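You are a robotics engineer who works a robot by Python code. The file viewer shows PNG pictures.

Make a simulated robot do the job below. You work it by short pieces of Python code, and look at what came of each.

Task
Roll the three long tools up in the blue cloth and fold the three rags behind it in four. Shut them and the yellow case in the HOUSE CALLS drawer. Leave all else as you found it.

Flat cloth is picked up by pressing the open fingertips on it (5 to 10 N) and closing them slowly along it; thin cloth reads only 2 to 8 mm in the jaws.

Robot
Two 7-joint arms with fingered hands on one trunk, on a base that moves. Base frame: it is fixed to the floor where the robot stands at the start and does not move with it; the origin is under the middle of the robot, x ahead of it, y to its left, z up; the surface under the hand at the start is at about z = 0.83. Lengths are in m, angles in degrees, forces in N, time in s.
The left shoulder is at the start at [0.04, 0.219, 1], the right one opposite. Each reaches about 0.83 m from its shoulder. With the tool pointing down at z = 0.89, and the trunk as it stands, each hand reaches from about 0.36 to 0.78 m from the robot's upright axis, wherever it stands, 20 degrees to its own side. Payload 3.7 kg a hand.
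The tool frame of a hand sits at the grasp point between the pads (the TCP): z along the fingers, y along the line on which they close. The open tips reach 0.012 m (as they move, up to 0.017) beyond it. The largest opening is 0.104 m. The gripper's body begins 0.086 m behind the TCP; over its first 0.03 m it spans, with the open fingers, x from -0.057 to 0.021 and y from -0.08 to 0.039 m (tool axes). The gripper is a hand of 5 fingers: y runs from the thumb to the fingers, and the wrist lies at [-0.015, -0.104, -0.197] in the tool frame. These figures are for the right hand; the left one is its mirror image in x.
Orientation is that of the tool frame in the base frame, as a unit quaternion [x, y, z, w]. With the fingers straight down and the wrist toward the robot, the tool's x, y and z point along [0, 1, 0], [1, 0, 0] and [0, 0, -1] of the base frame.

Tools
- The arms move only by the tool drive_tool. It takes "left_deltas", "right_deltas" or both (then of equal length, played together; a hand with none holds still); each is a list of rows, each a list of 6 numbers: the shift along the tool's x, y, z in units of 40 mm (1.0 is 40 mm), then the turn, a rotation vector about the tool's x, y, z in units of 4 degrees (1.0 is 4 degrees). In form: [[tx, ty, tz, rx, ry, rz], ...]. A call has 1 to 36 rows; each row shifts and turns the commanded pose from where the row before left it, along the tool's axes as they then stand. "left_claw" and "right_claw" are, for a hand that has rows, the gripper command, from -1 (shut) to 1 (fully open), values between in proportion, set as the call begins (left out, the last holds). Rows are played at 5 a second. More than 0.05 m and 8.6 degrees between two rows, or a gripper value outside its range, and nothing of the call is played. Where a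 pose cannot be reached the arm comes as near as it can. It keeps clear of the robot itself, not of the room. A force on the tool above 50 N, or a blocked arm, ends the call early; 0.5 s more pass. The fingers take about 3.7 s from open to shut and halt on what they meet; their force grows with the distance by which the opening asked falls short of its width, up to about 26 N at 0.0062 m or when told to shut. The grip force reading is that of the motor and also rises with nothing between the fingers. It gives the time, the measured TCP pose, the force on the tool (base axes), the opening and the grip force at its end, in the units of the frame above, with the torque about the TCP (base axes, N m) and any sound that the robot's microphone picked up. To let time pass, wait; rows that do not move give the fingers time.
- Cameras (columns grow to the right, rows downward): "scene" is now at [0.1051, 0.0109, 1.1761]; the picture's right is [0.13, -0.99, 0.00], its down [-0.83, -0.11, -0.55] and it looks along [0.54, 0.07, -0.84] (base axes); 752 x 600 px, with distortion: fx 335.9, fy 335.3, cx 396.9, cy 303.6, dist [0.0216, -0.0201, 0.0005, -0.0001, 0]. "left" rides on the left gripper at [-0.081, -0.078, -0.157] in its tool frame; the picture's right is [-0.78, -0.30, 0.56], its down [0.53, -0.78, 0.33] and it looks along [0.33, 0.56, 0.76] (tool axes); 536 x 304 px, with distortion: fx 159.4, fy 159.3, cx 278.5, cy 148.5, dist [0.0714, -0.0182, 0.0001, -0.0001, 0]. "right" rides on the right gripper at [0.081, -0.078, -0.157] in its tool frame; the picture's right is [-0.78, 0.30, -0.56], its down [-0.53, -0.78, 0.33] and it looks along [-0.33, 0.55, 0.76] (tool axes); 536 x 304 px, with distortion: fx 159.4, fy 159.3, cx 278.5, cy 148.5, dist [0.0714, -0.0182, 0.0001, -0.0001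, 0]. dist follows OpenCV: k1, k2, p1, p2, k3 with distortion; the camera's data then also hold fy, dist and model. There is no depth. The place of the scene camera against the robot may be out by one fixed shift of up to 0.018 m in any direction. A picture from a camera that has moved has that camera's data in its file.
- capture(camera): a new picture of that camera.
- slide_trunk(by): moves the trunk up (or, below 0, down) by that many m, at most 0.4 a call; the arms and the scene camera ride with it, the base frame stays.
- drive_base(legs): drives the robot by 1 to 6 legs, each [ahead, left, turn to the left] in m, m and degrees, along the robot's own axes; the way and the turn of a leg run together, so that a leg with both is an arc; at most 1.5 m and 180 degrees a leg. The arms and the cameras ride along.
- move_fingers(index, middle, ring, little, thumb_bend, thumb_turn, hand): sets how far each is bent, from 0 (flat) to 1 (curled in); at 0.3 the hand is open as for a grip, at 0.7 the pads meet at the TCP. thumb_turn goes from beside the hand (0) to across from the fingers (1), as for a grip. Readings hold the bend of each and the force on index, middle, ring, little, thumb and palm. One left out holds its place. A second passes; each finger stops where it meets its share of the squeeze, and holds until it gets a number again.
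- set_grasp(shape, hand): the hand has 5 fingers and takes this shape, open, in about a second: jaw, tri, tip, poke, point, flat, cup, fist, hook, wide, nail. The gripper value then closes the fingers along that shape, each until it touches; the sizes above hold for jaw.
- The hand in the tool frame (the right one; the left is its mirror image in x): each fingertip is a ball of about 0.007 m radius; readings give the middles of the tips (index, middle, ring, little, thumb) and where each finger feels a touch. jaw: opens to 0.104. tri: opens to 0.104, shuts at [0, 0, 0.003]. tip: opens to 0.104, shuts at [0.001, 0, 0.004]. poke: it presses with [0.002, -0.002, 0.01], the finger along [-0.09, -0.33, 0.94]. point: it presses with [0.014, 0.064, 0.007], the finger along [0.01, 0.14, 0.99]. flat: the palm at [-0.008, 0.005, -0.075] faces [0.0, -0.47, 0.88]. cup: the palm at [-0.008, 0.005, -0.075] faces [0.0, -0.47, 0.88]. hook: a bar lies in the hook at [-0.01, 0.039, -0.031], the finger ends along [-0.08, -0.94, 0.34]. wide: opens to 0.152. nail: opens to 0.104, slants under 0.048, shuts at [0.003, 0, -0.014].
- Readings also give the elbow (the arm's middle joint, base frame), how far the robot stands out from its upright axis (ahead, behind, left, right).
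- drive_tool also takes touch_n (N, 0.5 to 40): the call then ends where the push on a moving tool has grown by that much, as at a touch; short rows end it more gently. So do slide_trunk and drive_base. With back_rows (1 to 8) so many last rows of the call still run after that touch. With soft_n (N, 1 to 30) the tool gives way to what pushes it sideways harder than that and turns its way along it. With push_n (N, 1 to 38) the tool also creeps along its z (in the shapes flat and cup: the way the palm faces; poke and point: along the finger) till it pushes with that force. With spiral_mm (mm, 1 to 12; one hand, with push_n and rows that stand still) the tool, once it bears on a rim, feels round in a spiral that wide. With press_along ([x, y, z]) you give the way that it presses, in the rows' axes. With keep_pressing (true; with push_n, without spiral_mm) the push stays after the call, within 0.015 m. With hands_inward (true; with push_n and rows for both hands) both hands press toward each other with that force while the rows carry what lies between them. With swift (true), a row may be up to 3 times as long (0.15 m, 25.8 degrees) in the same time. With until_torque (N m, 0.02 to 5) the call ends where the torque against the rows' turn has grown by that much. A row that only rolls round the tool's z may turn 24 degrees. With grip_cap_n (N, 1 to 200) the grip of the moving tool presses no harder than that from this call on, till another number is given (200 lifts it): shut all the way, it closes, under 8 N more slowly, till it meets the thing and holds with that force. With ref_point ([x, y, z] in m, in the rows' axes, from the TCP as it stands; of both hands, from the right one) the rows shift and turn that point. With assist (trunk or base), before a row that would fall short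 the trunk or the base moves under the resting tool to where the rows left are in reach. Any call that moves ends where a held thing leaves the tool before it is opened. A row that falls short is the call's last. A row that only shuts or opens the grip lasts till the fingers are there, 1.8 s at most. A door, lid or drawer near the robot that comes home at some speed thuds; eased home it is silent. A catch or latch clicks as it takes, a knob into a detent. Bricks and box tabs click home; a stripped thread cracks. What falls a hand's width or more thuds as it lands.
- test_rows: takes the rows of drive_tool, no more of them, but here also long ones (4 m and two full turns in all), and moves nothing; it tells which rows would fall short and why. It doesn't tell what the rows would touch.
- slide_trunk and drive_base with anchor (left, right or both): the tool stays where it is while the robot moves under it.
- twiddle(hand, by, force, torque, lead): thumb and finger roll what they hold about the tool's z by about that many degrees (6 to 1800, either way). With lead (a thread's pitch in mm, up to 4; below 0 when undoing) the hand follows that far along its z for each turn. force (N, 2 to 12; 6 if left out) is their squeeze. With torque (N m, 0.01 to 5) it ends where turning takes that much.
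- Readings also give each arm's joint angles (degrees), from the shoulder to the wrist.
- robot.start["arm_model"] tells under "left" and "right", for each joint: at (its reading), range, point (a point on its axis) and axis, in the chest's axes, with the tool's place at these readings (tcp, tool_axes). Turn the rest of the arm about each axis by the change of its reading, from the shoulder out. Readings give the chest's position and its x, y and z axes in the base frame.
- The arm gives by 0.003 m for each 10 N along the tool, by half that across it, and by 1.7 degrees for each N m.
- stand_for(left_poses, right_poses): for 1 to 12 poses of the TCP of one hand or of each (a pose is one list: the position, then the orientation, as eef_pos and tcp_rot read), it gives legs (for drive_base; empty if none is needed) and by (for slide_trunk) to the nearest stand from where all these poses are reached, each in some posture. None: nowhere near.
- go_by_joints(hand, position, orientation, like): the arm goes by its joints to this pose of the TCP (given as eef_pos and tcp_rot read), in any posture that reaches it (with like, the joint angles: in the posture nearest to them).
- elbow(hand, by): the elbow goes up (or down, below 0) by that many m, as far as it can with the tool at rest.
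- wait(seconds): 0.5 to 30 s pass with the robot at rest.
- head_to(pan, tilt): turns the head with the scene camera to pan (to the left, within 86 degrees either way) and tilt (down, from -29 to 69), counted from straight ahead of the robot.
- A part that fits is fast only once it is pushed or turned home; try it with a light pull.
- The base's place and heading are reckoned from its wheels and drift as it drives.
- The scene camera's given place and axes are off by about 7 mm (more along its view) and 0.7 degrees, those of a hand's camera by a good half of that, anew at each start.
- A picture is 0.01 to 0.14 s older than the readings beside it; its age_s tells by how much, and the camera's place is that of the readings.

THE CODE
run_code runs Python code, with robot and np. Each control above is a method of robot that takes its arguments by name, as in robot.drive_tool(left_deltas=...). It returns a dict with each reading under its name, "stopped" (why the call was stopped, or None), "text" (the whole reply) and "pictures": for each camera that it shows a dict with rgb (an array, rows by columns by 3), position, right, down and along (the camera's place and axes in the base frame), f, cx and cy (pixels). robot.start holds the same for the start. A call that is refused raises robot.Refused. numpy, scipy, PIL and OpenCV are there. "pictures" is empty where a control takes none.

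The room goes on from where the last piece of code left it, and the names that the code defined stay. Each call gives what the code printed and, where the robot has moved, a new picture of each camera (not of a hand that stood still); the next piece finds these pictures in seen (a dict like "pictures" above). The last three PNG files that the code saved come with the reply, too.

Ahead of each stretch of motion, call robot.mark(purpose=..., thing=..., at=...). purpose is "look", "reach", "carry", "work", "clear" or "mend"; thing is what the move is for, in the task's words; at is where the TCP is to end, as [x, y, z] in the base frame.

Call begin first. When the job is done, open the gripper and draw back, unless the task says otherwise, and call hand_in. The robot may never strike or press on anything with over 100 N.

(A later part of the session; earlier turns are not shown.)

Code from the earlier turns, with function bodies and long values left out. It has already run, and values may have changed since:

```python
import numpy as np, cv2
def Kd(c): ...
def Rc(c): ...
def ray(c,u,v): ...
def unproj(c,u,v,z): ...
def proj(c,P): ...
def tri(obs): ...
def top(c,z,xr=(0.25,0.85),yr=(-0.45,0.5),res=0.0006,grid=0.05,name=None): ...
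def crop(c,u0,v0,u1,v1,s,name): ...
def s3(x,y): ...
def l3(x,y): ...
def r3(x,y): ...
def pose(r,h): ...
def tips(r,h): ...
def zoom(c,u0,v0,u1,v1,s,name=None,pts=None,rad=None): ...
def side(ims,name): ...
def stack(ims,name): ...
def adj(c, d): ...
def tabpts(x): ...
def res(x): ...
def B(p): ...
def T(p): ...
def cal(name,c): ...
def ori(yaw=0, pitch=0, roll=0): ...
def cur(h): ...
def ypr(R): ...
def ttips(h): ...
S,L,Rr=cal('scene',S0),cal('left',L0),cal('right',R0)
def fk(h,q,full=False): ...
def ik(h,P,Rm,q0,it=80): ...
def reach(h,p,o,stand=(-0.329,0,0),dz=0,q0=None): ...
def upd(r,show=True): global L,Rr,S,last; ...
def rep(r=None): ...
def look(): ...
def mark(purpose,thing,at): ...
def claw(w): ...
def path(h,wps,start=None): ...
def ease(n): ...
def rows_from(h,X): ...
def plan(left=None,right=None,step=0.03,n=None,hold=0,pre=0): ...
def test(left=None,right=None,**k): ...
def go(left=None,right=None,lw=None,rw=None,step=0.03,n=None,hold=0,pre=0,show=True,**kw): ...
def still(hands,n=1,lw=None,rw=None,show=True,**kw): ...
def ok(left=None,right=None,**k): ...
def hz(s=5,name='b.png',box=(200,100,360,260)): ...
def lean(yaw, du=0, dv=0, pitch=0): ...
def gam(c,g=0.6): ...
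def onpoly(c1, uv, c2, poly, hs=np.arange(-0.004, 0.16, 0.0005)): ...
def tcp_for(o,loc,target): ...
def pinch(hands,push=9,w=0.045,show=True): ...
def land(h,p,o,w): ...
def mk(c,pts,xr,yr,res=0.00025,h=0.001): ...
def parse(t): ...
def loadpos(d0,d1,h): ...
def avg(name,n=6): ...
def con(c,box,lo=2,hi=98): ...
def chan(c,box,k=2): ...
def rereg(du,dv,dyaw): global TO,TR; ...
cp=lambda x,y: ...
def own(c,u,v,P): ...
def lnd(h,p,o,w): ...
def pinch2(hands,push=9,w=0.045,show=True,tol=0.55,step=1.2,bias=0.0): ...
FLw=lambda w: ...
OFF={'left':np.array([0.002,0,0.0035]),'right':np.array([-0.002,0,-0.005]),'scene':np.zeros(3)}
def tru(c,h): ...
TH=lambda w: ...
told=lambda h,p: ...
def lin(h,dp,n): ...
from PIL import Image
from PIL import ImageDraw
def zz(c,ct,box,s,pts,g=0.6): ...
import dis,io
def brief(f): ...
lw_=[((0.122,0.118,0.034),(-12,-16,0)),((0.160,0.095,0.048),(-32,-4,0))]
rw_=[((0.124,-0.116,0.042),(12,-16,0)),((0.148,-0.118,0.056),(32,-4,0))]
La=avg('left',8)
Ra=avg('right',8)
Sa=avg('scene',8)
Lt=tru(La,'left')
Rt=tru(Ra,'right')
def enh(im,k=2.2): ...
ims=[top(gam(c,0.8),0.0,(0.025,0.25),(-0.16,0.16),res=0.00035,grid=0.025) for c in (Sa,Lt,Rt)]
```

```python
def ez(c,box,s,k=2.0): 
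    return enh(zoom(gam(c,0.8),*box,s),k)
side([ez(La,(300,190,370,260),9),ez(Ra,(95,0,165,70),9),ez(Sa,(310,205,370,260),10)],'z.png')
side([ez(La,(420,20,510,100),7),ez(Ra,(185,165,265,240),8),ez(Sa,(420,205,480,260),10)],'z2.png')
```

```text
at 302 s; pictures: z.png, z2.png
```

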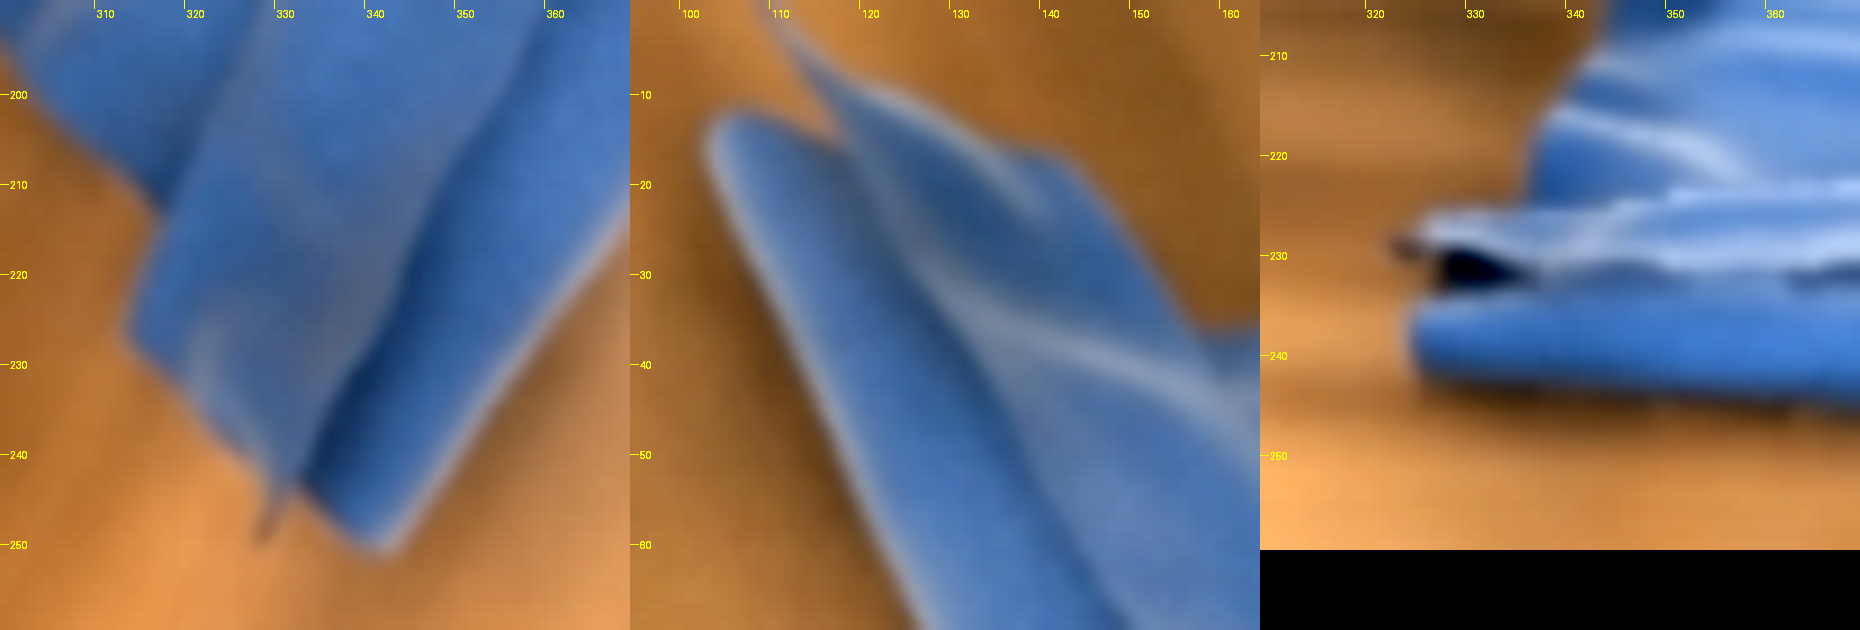

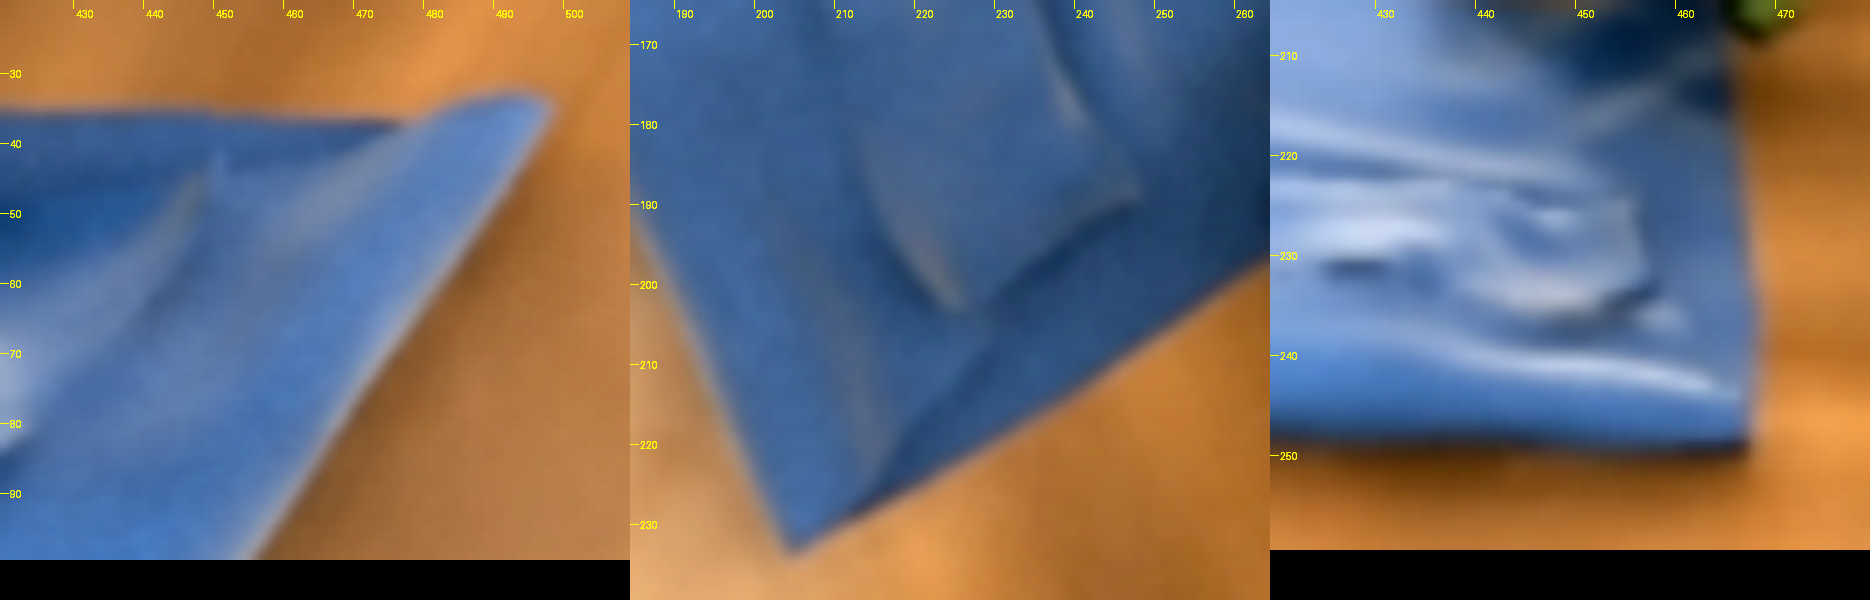

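```python
print('Lcorner',tri([(Lt,328,250),(Rt,108,0),(Sa,322.5,229)]))
print('Lfold near',tri([(Lt,341,250),(Rt,104,14),(Sa,324,238)]))
print('Llipfold',tri([(Lt,313,227),(Rt,142,17),(Sa,326,226)]))
print('Rcorner',tri([(Lt,451,42),(Rt,226,203),(Sa,457.5,233)]))
print('Rfold near',tri([(Lt,497,34),(Rt,204,233),(Sa,467,246)]))
print('R under',tri([(Rt,230,206),(Sa,460,237)]))
print('Rlipfold',tri([(Rt,248,189),(Sa,456,225)]))
print('R hem',tri([(Lt,437,63),(Rt,215,191),(Sa,446,236)]))
```

```text
Lcorner (array([0.0856, 0.1223, 0.0293]), [0.0016, 0.0004, 0.002])
Lfold near (array([0.0781, 0.1199, 0.0152]), [0.0001, 0.001, 0.001])
Llipfold (array([0.1113, 0.1211, 0.0139]), [0.001, 0.0013, 0.0018])
Rcorner (array([ 0.0876, -0.1144,  0.0187]), [0.0002, 0.0022, 0.002])
Rfold near (array([ 0.059 , -0.128 ,  0.0138]), [0.0011, 0.0023, 0.0027])
R under (array([ 0.0939, -0.1223,  0.0029]), [0.0019, 0.0019])
Rlipfold (array([ 0.1222, -0.1172,  0.0065]), [0.0022, 0.0022])
R hem (array([ 0.0873, -0.096 ,  0.0119]), [0.0019, 0.002, 0.001])
at 302 s; pictures: none, as the robot has not moved
```

```python
ol=(-28,28,0);orr=(28,28,0);w=0.03
pl=told('left',tcp_for(ol,TH(w),(0.071,0.124,0.0225)));pr=told('right',tcp_for(orr,TH(w),(0.0745,-0.117,0.0145)))
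print(pl,pr)
print(lnd('left',pl+OFF['left'],ol,w),lnd('right',pr+OFF['right'],orr,w))
lw_=[(pl+np.array([0.012,-0.004,0.028]),(-29,20,0)),(pl,ol)]
rw_=[(pr+np.array([0.012,0.0,0.030]),(29,20,0)),(pr,orr)]
print(ok(lw_,rw_))
mark('mend','blue cloth',pl)
r=go(lw_,rw_,step=0.016)
print(ttips('left')+OFF['left'],ttips('right')+OFF['right'])
look();Lt=tru(L,'left');Rt=tru(Rr,'right')
side([ez(L,(235,135,335,235),8,1.5),ez(Rr,(225,135,325,235),8,1.5)],'z.png')
side([ez(L,(400,0,536,110),6,1.5),ez(Rr,(20,0,156,110),6,1.5)],'z2.png')
```

```text
[0.0853 0.1153 0.0322] [ 0.0928 -0.1083  0.0327]
[[0.1032 0.0999 0.0425]
 [0.1115 0.1154 0.0425]
 [0.118  0.1307 0.0463]
 [0.071  0.124  0.0225]] [[ 0.1067 -0.0929  0.0345]
 [ 0.115  -0.1084  0.0345]
 [ 0.1215 -0.1237  0.0383]
 [ 0.0745 -0.117   0.0145]]
True
 t304.5 L [0.0844 0.1162 0.0321] [-28.4  28.1  -0. ] F [0.1 0.5 0.4] w 0.0292 g 0.0 ff [0.1, 0.1, 0.0, 0.0, 0.0, 0.0] q [ 69  53 -83 113  22 -37  60]
 t304.5 R [ 0.0929 -0.1078  0.0325] [27.8 28.  -0. ] F [0.1 0.  0.2] w 0.0294 g 0.1 ff [0.0, 0.1, 0.1, 0.0, 0.1, 0.0] q [ 61  49 -72 111  25 -40  52]
   left joints allow a turn about the tool's z of : [30.0, -140.0]
   right joints allow a turn about the tool's z of : [140.0, -30.0]
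[[0.1025 0.1008 0.0423]
 [0.1107 0.1161 0.0421]
 [0.1159 0.1305 0.0464]
 [0.1204 0.1454 0.0567]
 [0.0694 0.1253 0.0222]] [[ 0.1073 -0.0925  0.0345]
 [ 0.1147 -0.1072  0.0347]
 [ 0.1213 -0.1237  0.0373]
 [ 0.1239 -0.1384  0.0495]
 [ 0.0743 -0.1167  0.0135]]
at 304 s; pictures: scene, right, left, z.png, z2.png
```

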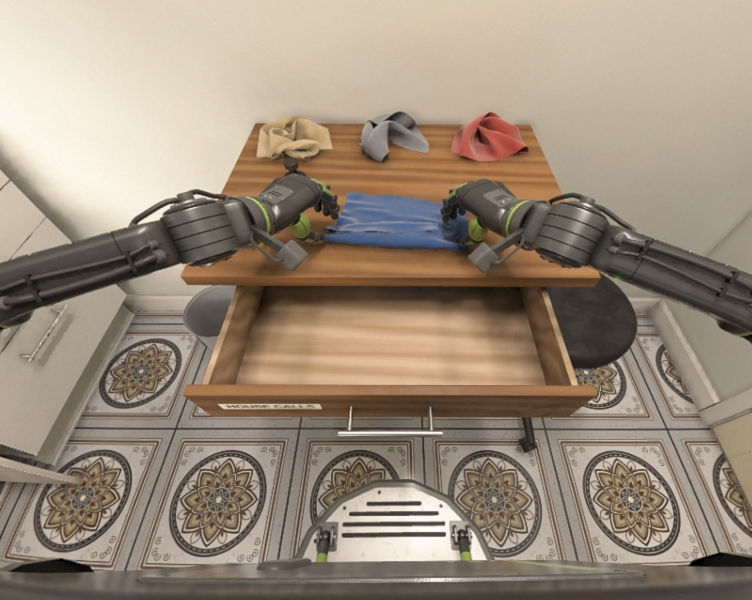

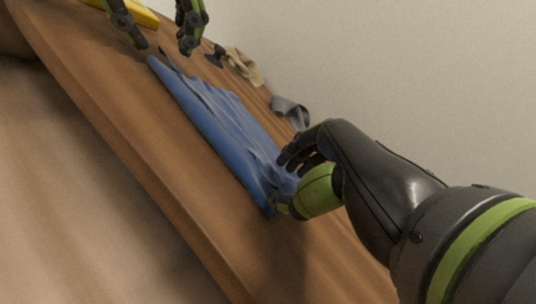

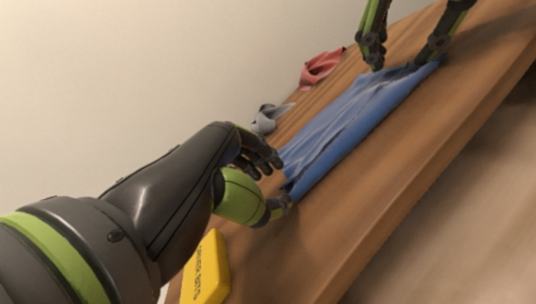

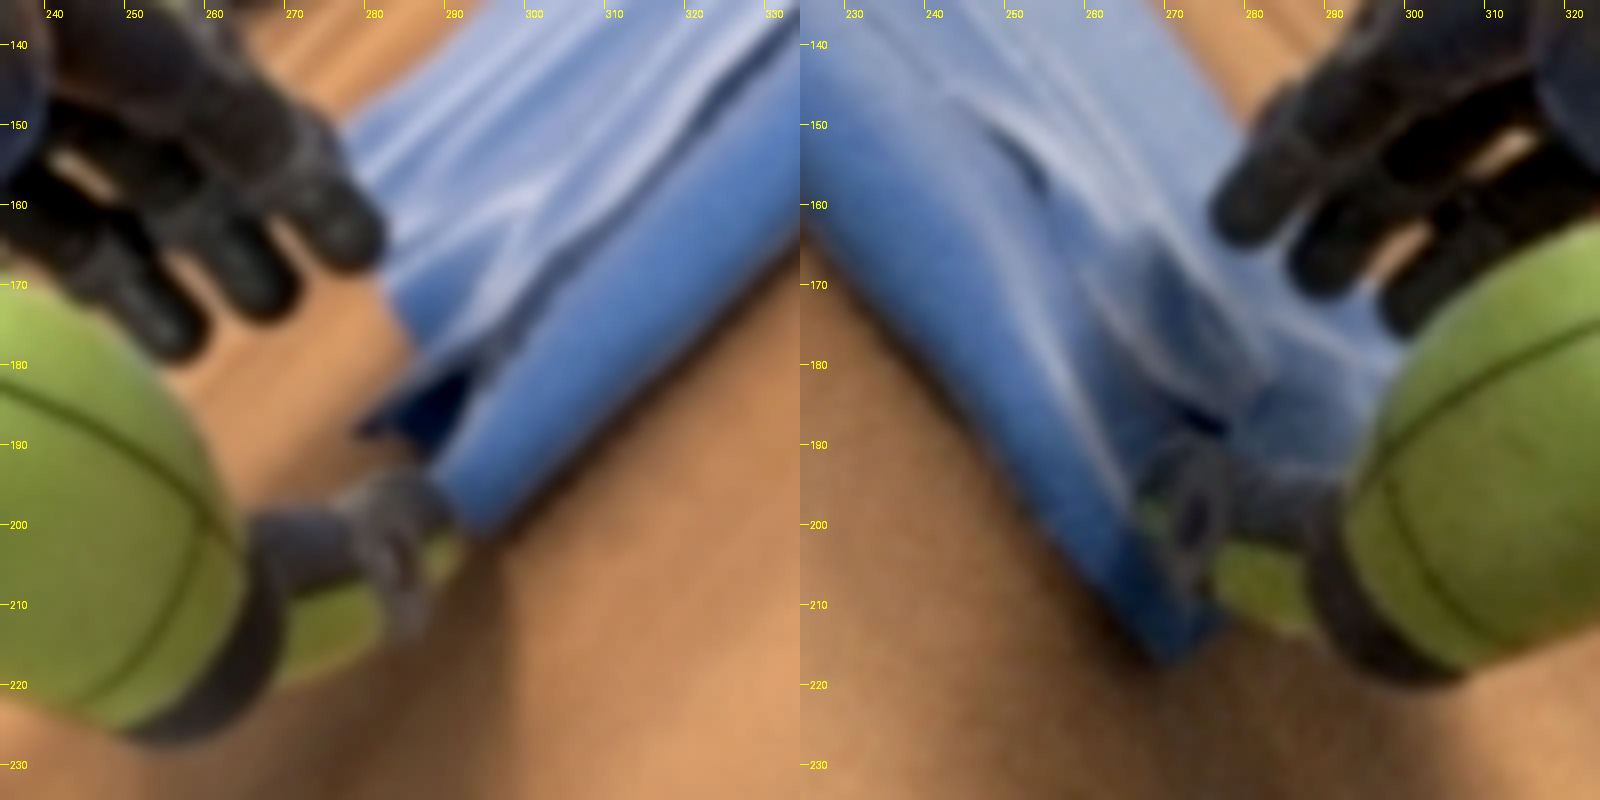

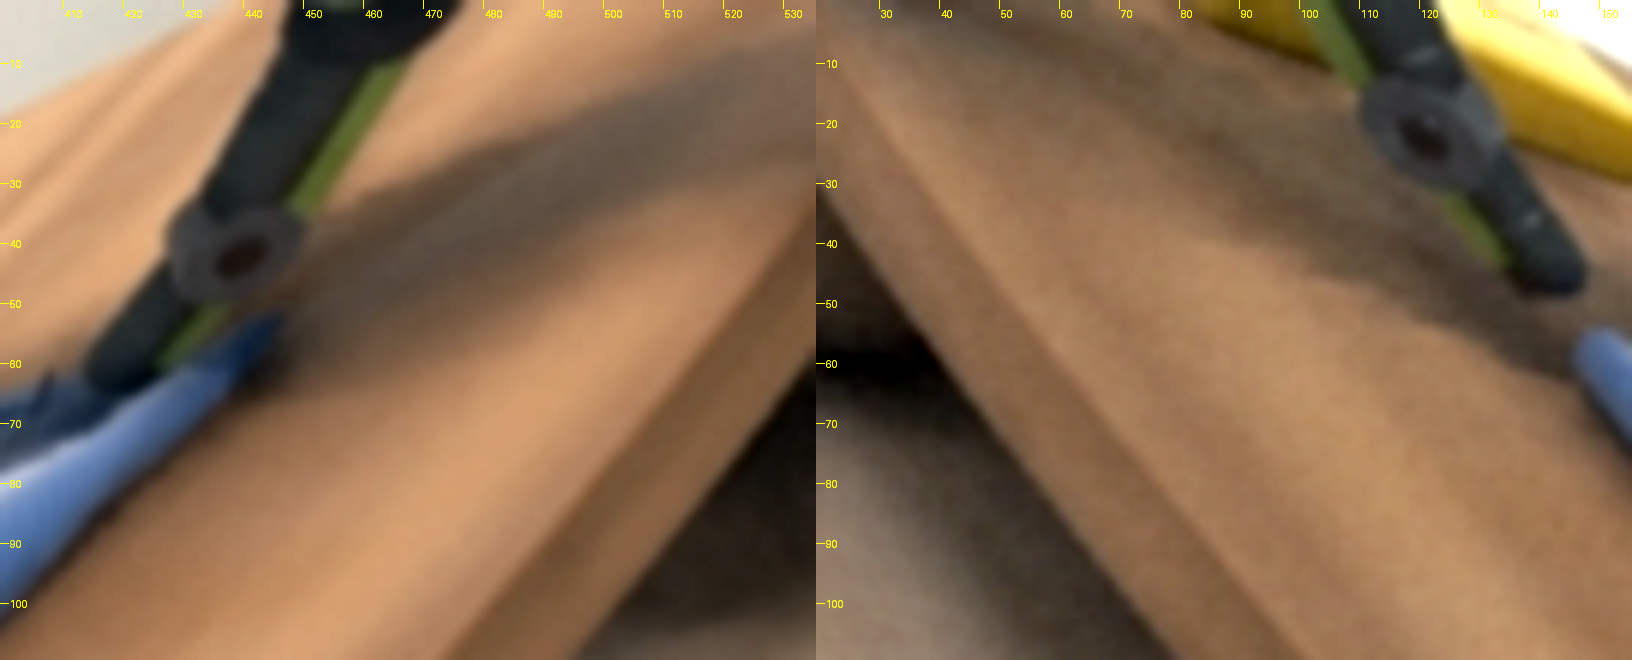

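```python
pl=told('left',tcp_for(ol,TH(0),(0.0935,0.1155,0.0255)));pr=told('right',tcp_for(orr,TH(0),(0.097,-0.1085,0.0195)))
print(pl-cur('left')[0],pr-cur('right')[0])
mark('mend','blue cloth',pl)
r=go([(pl+np.array([0,0,-0.001]),ol)],[(pr+np.array([0,0,0.0005]),orr)],n=3,show=False)
r=still(['left','right'],8,lw=0,rw=0)
look();Lt=tru(L,'left');Rt=tru(Rr,'right')
side([ez(L,(235,135,335,235),8,1.5),ez(Rr,(225,135,325,235),8,1.5)],'z.png')
side([ez(L,(340,10,476,120),6,1.5),ez(Rr,(90,0,226,110),6,1.5)],'z2.png')
```

```text
[ 0.0117 -0.0031 -0.004 ] [ 0.0107  0.0017 -0.0019]
 t308.8 L [0.0966 0.1128 0.0268] [-28.   27.8  -0. ] F [-0.   0.1  0.2] w 0.0 g 25.8 ff [0.1, 0.0, 0.0, 0.0, 0.0, 0.1] q [ 69  51 -83 110  22 -36  60]
 t308.8 R [ 0.1045 -0.1067  0.0307] [27.8 28.  -0. ] F [-0.2  0.2  0.2] w 0.0 g 25.8 ff [0.0, 0.1, 0.0, 0.1, 0.1, 0.0] q [ 62  48 -73 108  26 -39  51]
   left_mean force : [-0.03, 0.23, 0.26]
   right_mean force : [-0.19, 0.22, 0.25]
   left joints allow a turn about the tool's z of : [40.0, -140.0]
   right joints allow a turn about the tool's z of : [100.0, -20.0]
at 309 s; pictures: scene, right, left, z.png, z2.png
```

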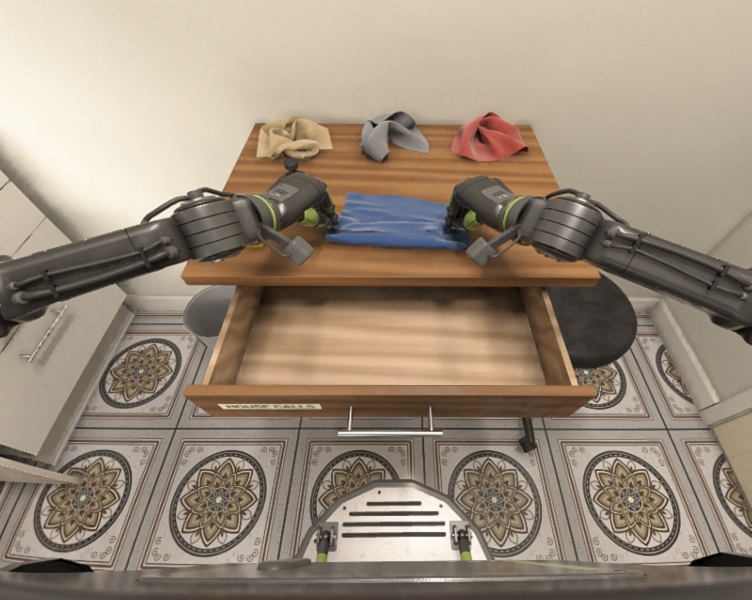

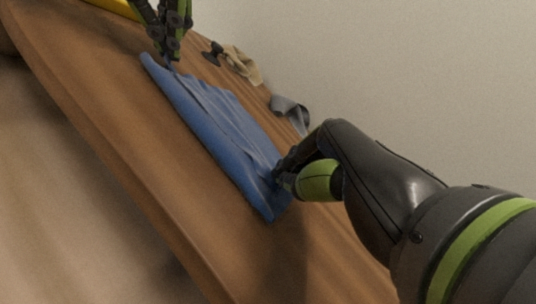

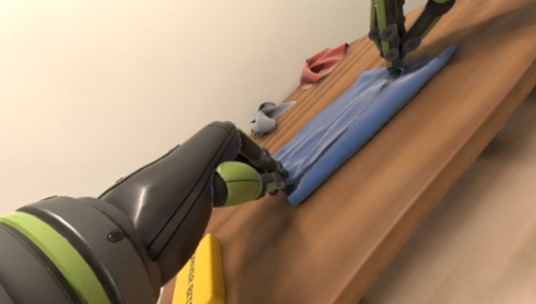

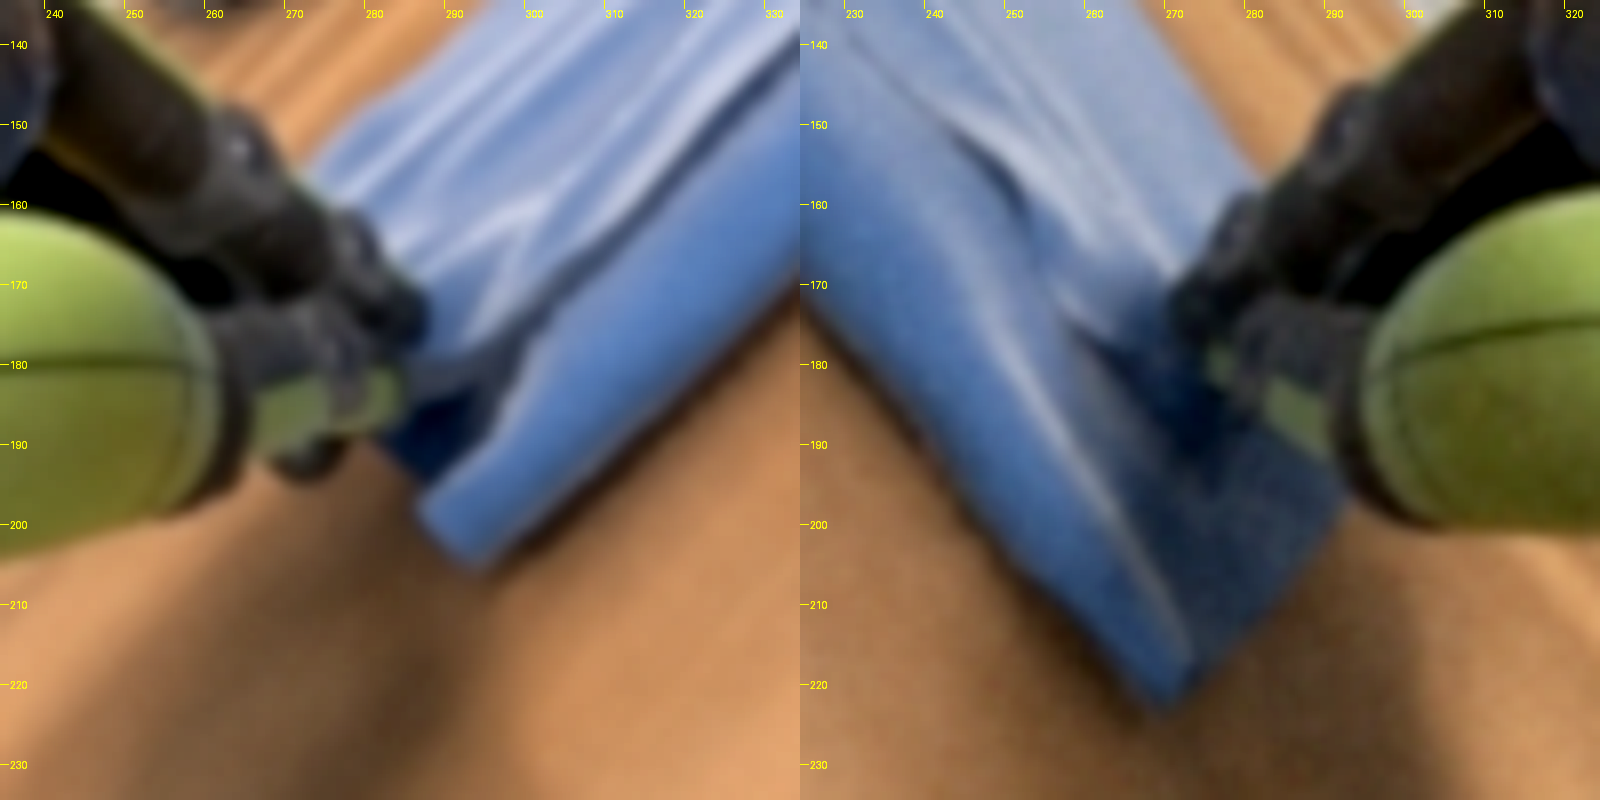

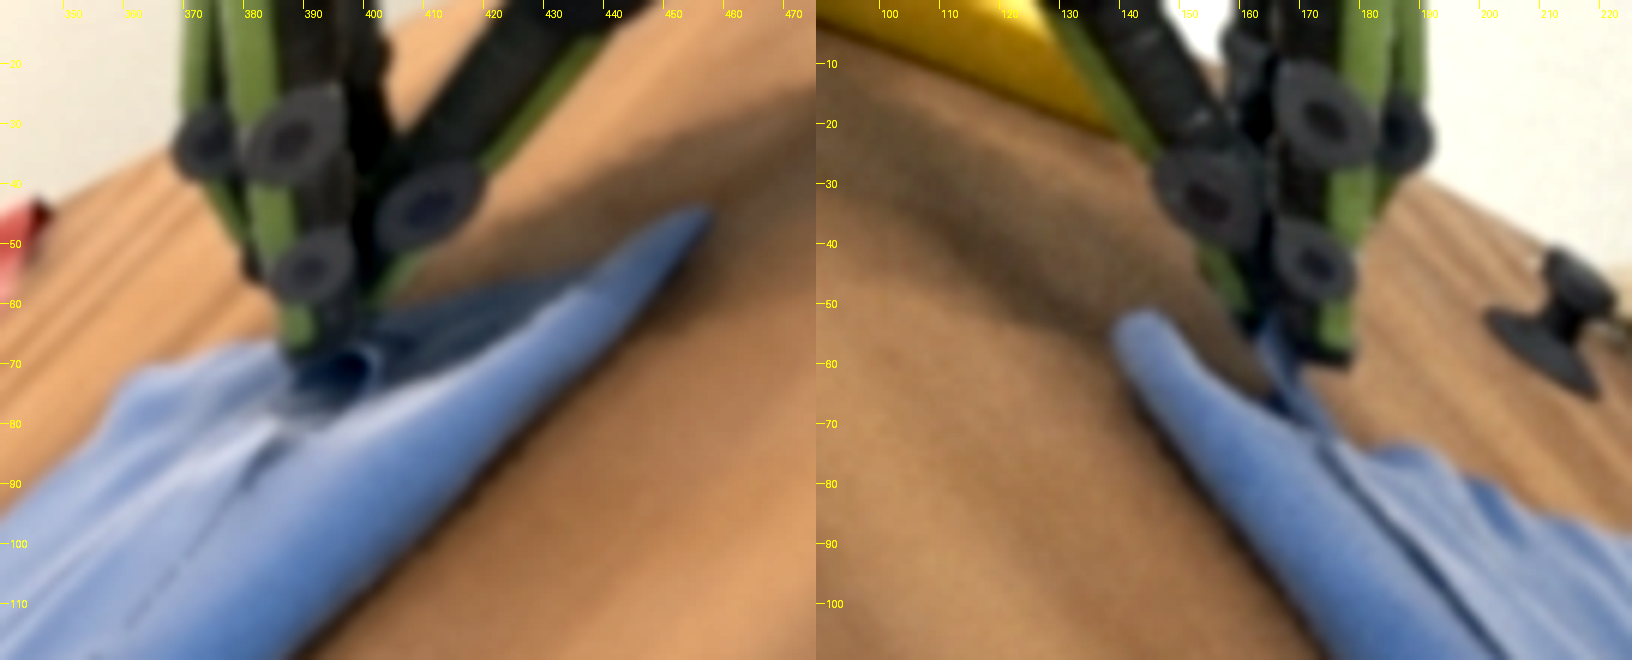

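```python
lw_=[((0.092,0.117,0.056),(-24,16,0))];rw_=[((0.097,-0.112,0.061),(24,16,0))]
mark('mend','blue cloth',lw_[0][0])
r=go(lw_,rw_,n=7)
look();Lt=tru(L,'left');Rt=tru(Rr,'right')
zoom(S,290,170,510,290,5,name='zs.png')
side([ez(L,(235,20,475,235),3.8,1.3) if False else enh(zoom(gam(L,0.8),235,10,465,235,4),1.3),enh(zoom(gam(Rr,0.8),95,10,325,235,4),1.3)],'z.png')
```

```text
t310.8 L [0.0917 0.1165 0.0562] [-23.6  16.1  -0.1] F [0.2 0.1 0.3] w 0.0 g 25.6 ff [0.0, 0.0, 0.0, 0.0, 0.0, 0.0] q [ 82  48 -87 109  44 -50  53]
 t310.8 R [ 0.0965 -0.112   0.0611] [24.2 16.4  0. ] F [-0.1  0.2  0. ] w 0.0 g 3.4 ff [0.0, 0.0, 0.0, 0.0, 0.1, 0.0] q [ 74  46 -76 108  44 -54  47]
   left joints allow a turn about the tool's z of : [30.0, -140.0]
   right joints allow a turn about the tool's z of : [140.0, -190.0]
at 311 s; pictures: scene, right, left, zs.png, z.png
```

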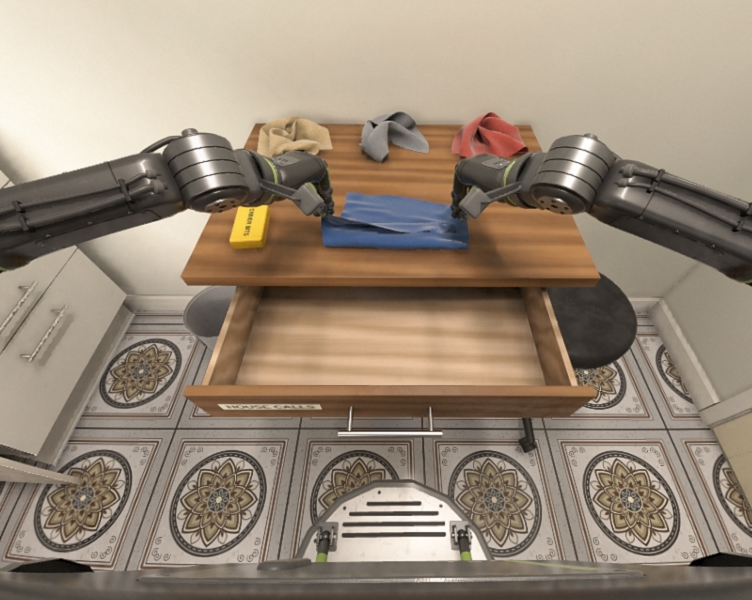

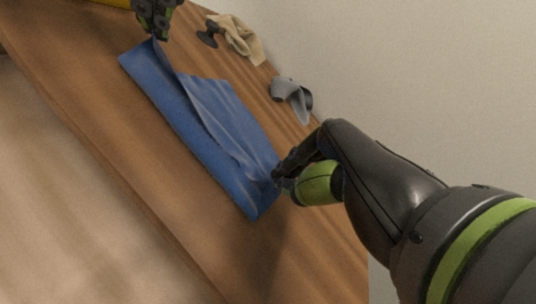

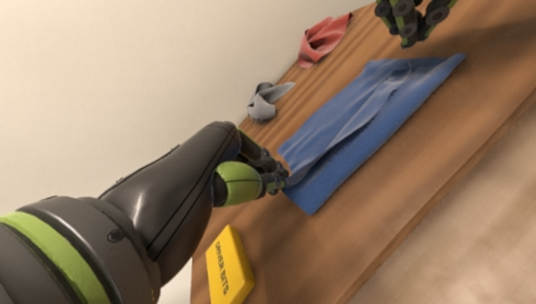

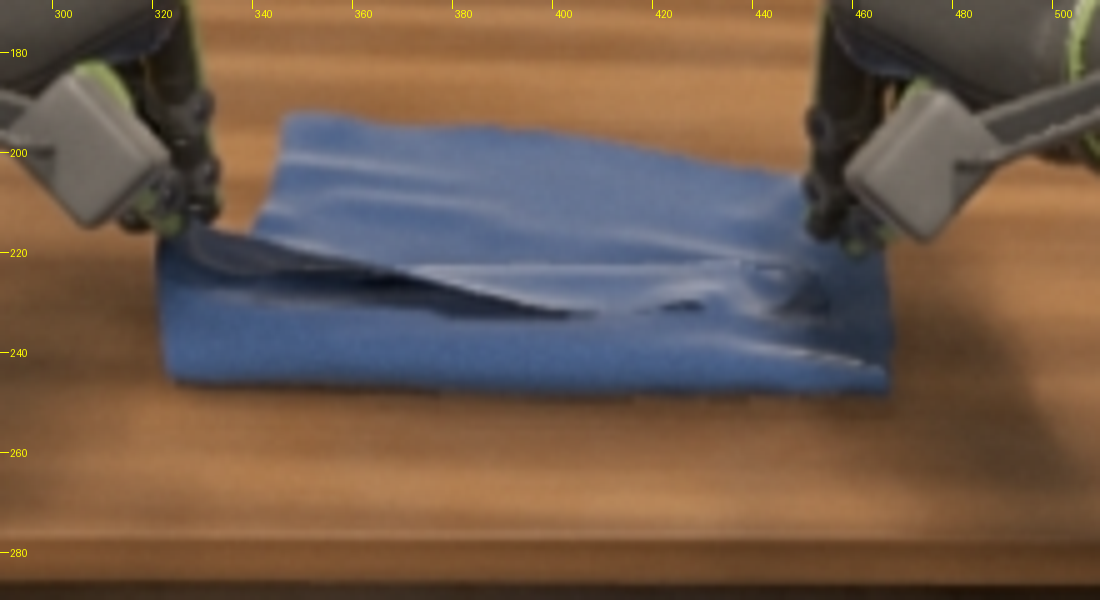

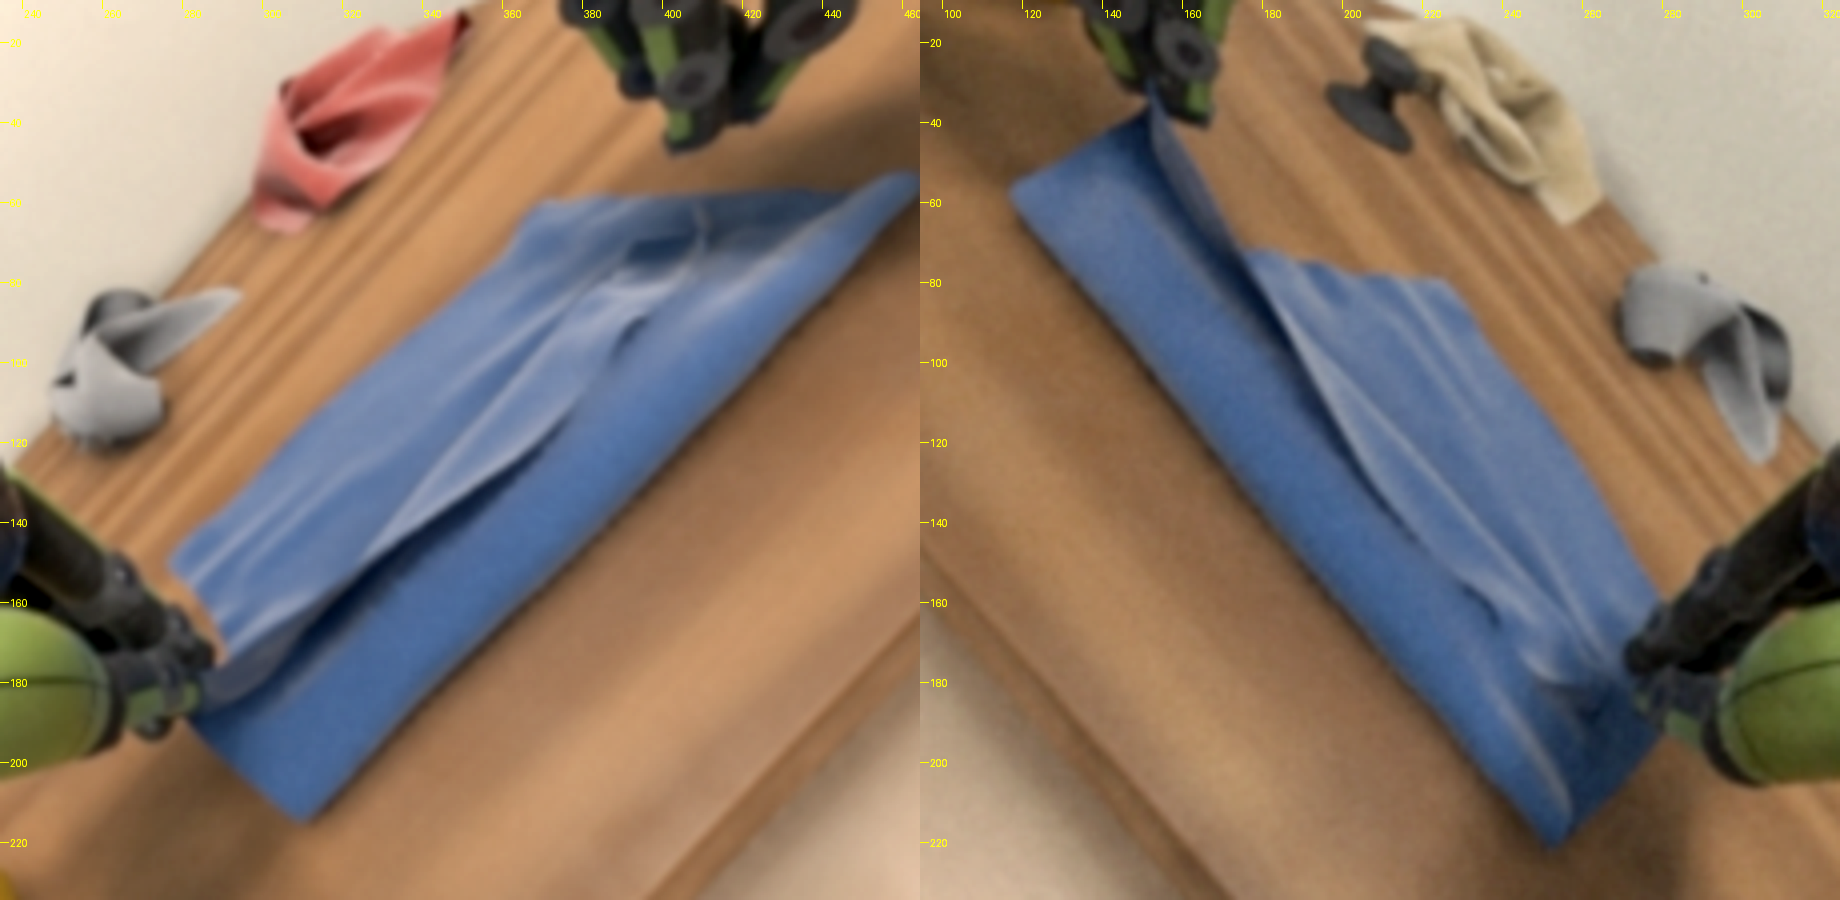

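```python
La=avg('left',8);Ra=avg('right',8);Sa=avg('scene',8)
Lt=tru(La,'left');Rt=tru(Ra,'right')
side([ez(La,(375,40,445,105),9),ez(Ra,(225,150,295,215),9),ez(Sa,(420,205,480,260),10)],'z2.png')
```

```text
at 313 s; pictures: z2.png
```

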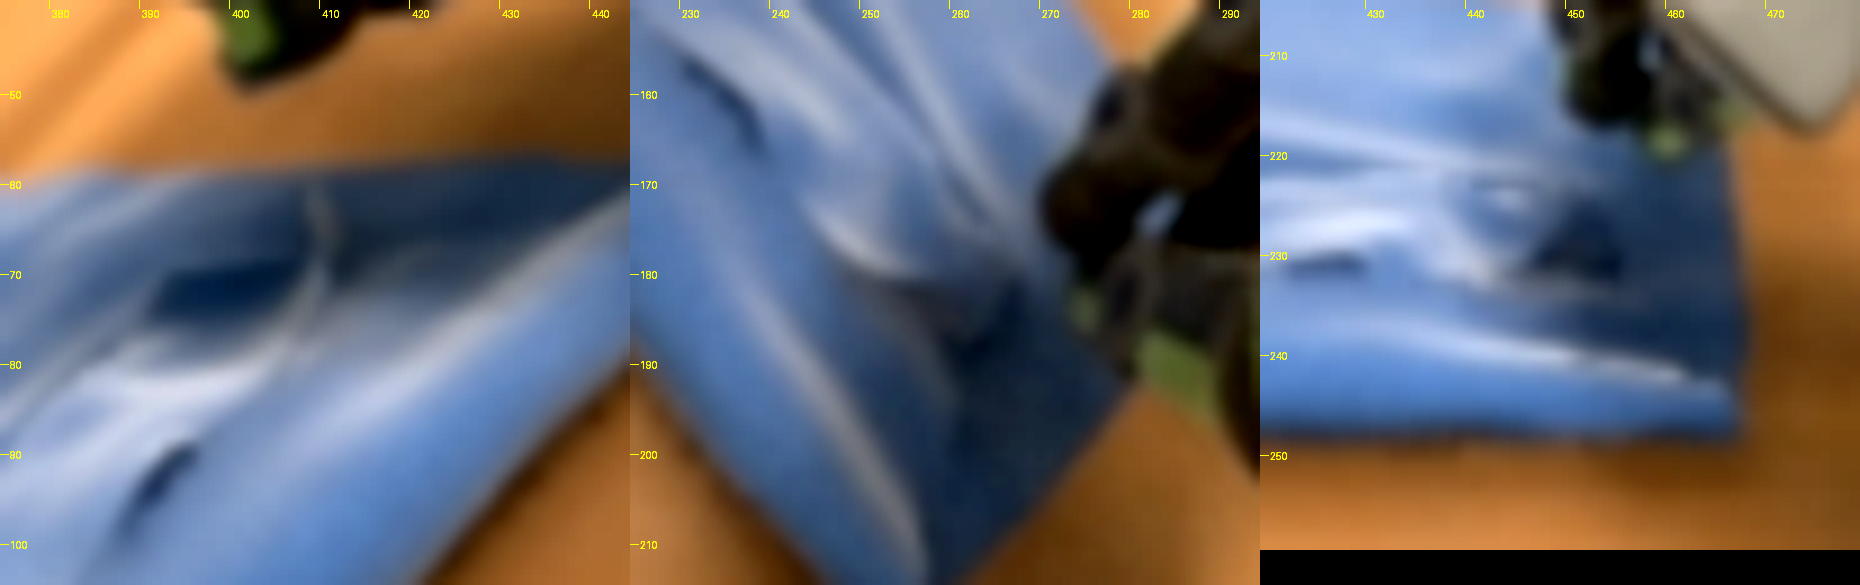

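```python
print(tri([(Lt,409,60),(Rt,268,181)]),tri([(Lt,409,60),(Sa,452,223)]),tri([(Lt,409,60),(Rt,268,181),(Sa,452,223)]))
print(tri([(Lt,405,79),(Rt,251,179),(Sa,444,232)]))
print(tri([(Lt,410,68),(Rt,264,185),(Sa,455,230)]))
o_,d_=ray(Lt,409,60)
pts=[o_+d_*(v-o_[1])/d_[1] for v in (-0.10,-0.105,-0.11,-0.115,-0.12)]
print(np.array(pts),o_)
def zz(c,ct,box,s,pts,g=0.7):
    im=enh(zoom(gam(c,g),*box,s),2.5); d=ImageDraw.Draw(im)
    for i,p in enumerate(pts):
        q=np.array(proj(ct,p)).ravel(); x=(q[0]-box[0])*s;y=(q[1]-box[1])*s
        d.ellipse([x-3,y-3,x+3,y+3],outline=(255,0,0)); d.text((x+4,y-4),str(i),fill=(255,255,0))
    return im
side([zz(Ra,Rt,(240,160,285,205),16,pts,0.5),zz(Sa,Sa,(432,212,467,247),20,pts,0.5)],'z.png')
```

```text
(array([ 0.1024, -0.1083,  0.0264]), [0.0024, 0.0024]) (array([ 0.1001, -0.1062,  0.0279]), [0.0017, 0.0017]) (array([ 0.102 , -0.1075,  0.0274]), [0.0028, 0.0021, 0.001])
(array([ 0.0982, -0.0928,  0.0104]), [0.0013, 0.0017, 0.0016])
(array([ 0.1059, -0.1126,  0.0101]), [0.0022, 0.0042, 0.0029])
[[ 0.0946 -0.1     0.0316]
 [ 0.0983 -0.105   0.0274]
 [ 0.1021 -0.11    0.0232]
 [ 0.1059 -0.115   0.019 ]
 [ 0.1097 -0.12    0.0148]] [-0.0468  0.0866  0.1887]
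at 313 s; pictures: z.png
```

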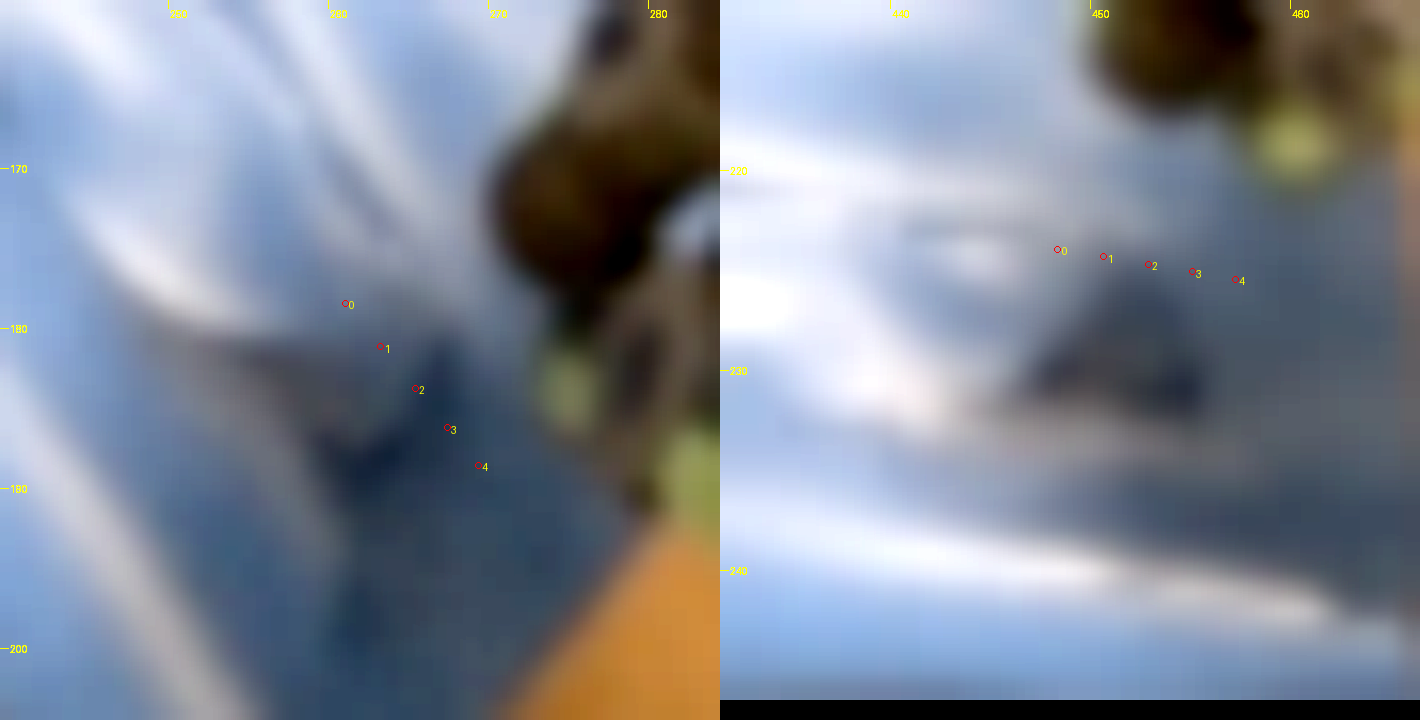

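```python
orr=(34,5,0)
pr=told('right',np.array([0.1005,-0.106,0.0185]))
rw_=[(pr+np.array([-0.001,-0.001,0.022]),(33,7,0)),(pr,orr)]
print(ok(None,rw_),lnd('right',pr+OFF['right'],orr,0.026))
mark('mend','blue cloth',pr)
r=go(None,rw_,rw=0.026,step=0.010,pre=2)
look();Lt=tru(L,'left');Rt=tru(Rr,'right')
side([ez(L,(375,40,445,105),9,1.5),ez(Rr,(240,150,310,215),9,1.5),ez(S,(420,205,480,260),10,1.5)],'z2.png')
```

```text
True [[ 0.1138 -0.0895  0.0163]
 [ 0.1237 -0.1041  0.0163]
 [ 0.1331 -0.1178  0.0203]
 [ 0.0838 -0.1173  0.0137]]
 t316.9 L [0.0918 0.1167 0.0563] [-23.6  16.3  -0.1] F [0.2 0.1 0.3] w 0.0 g 25.9 ff [0.0, 0.0, 0.0, 0.0, 0.0, 0.1] q [ 82  48 -87 109  44 -50  53]
 t316.9 R [ 0.1021 -0.1059  0.0231] [34.   5.  -0.2] F [ 0.  -0.1  0.2] w 0.0232 g 0.0 ff [0.0, 0.0, 0.0, 0.1, 0.0, 0.1] q [ 77  40 -80  95  64 -53  24]
   right joints allow a turn about the tool's z of : [160.0, -100.0]
at 317 s; pictures: scene, right, z2.png
```

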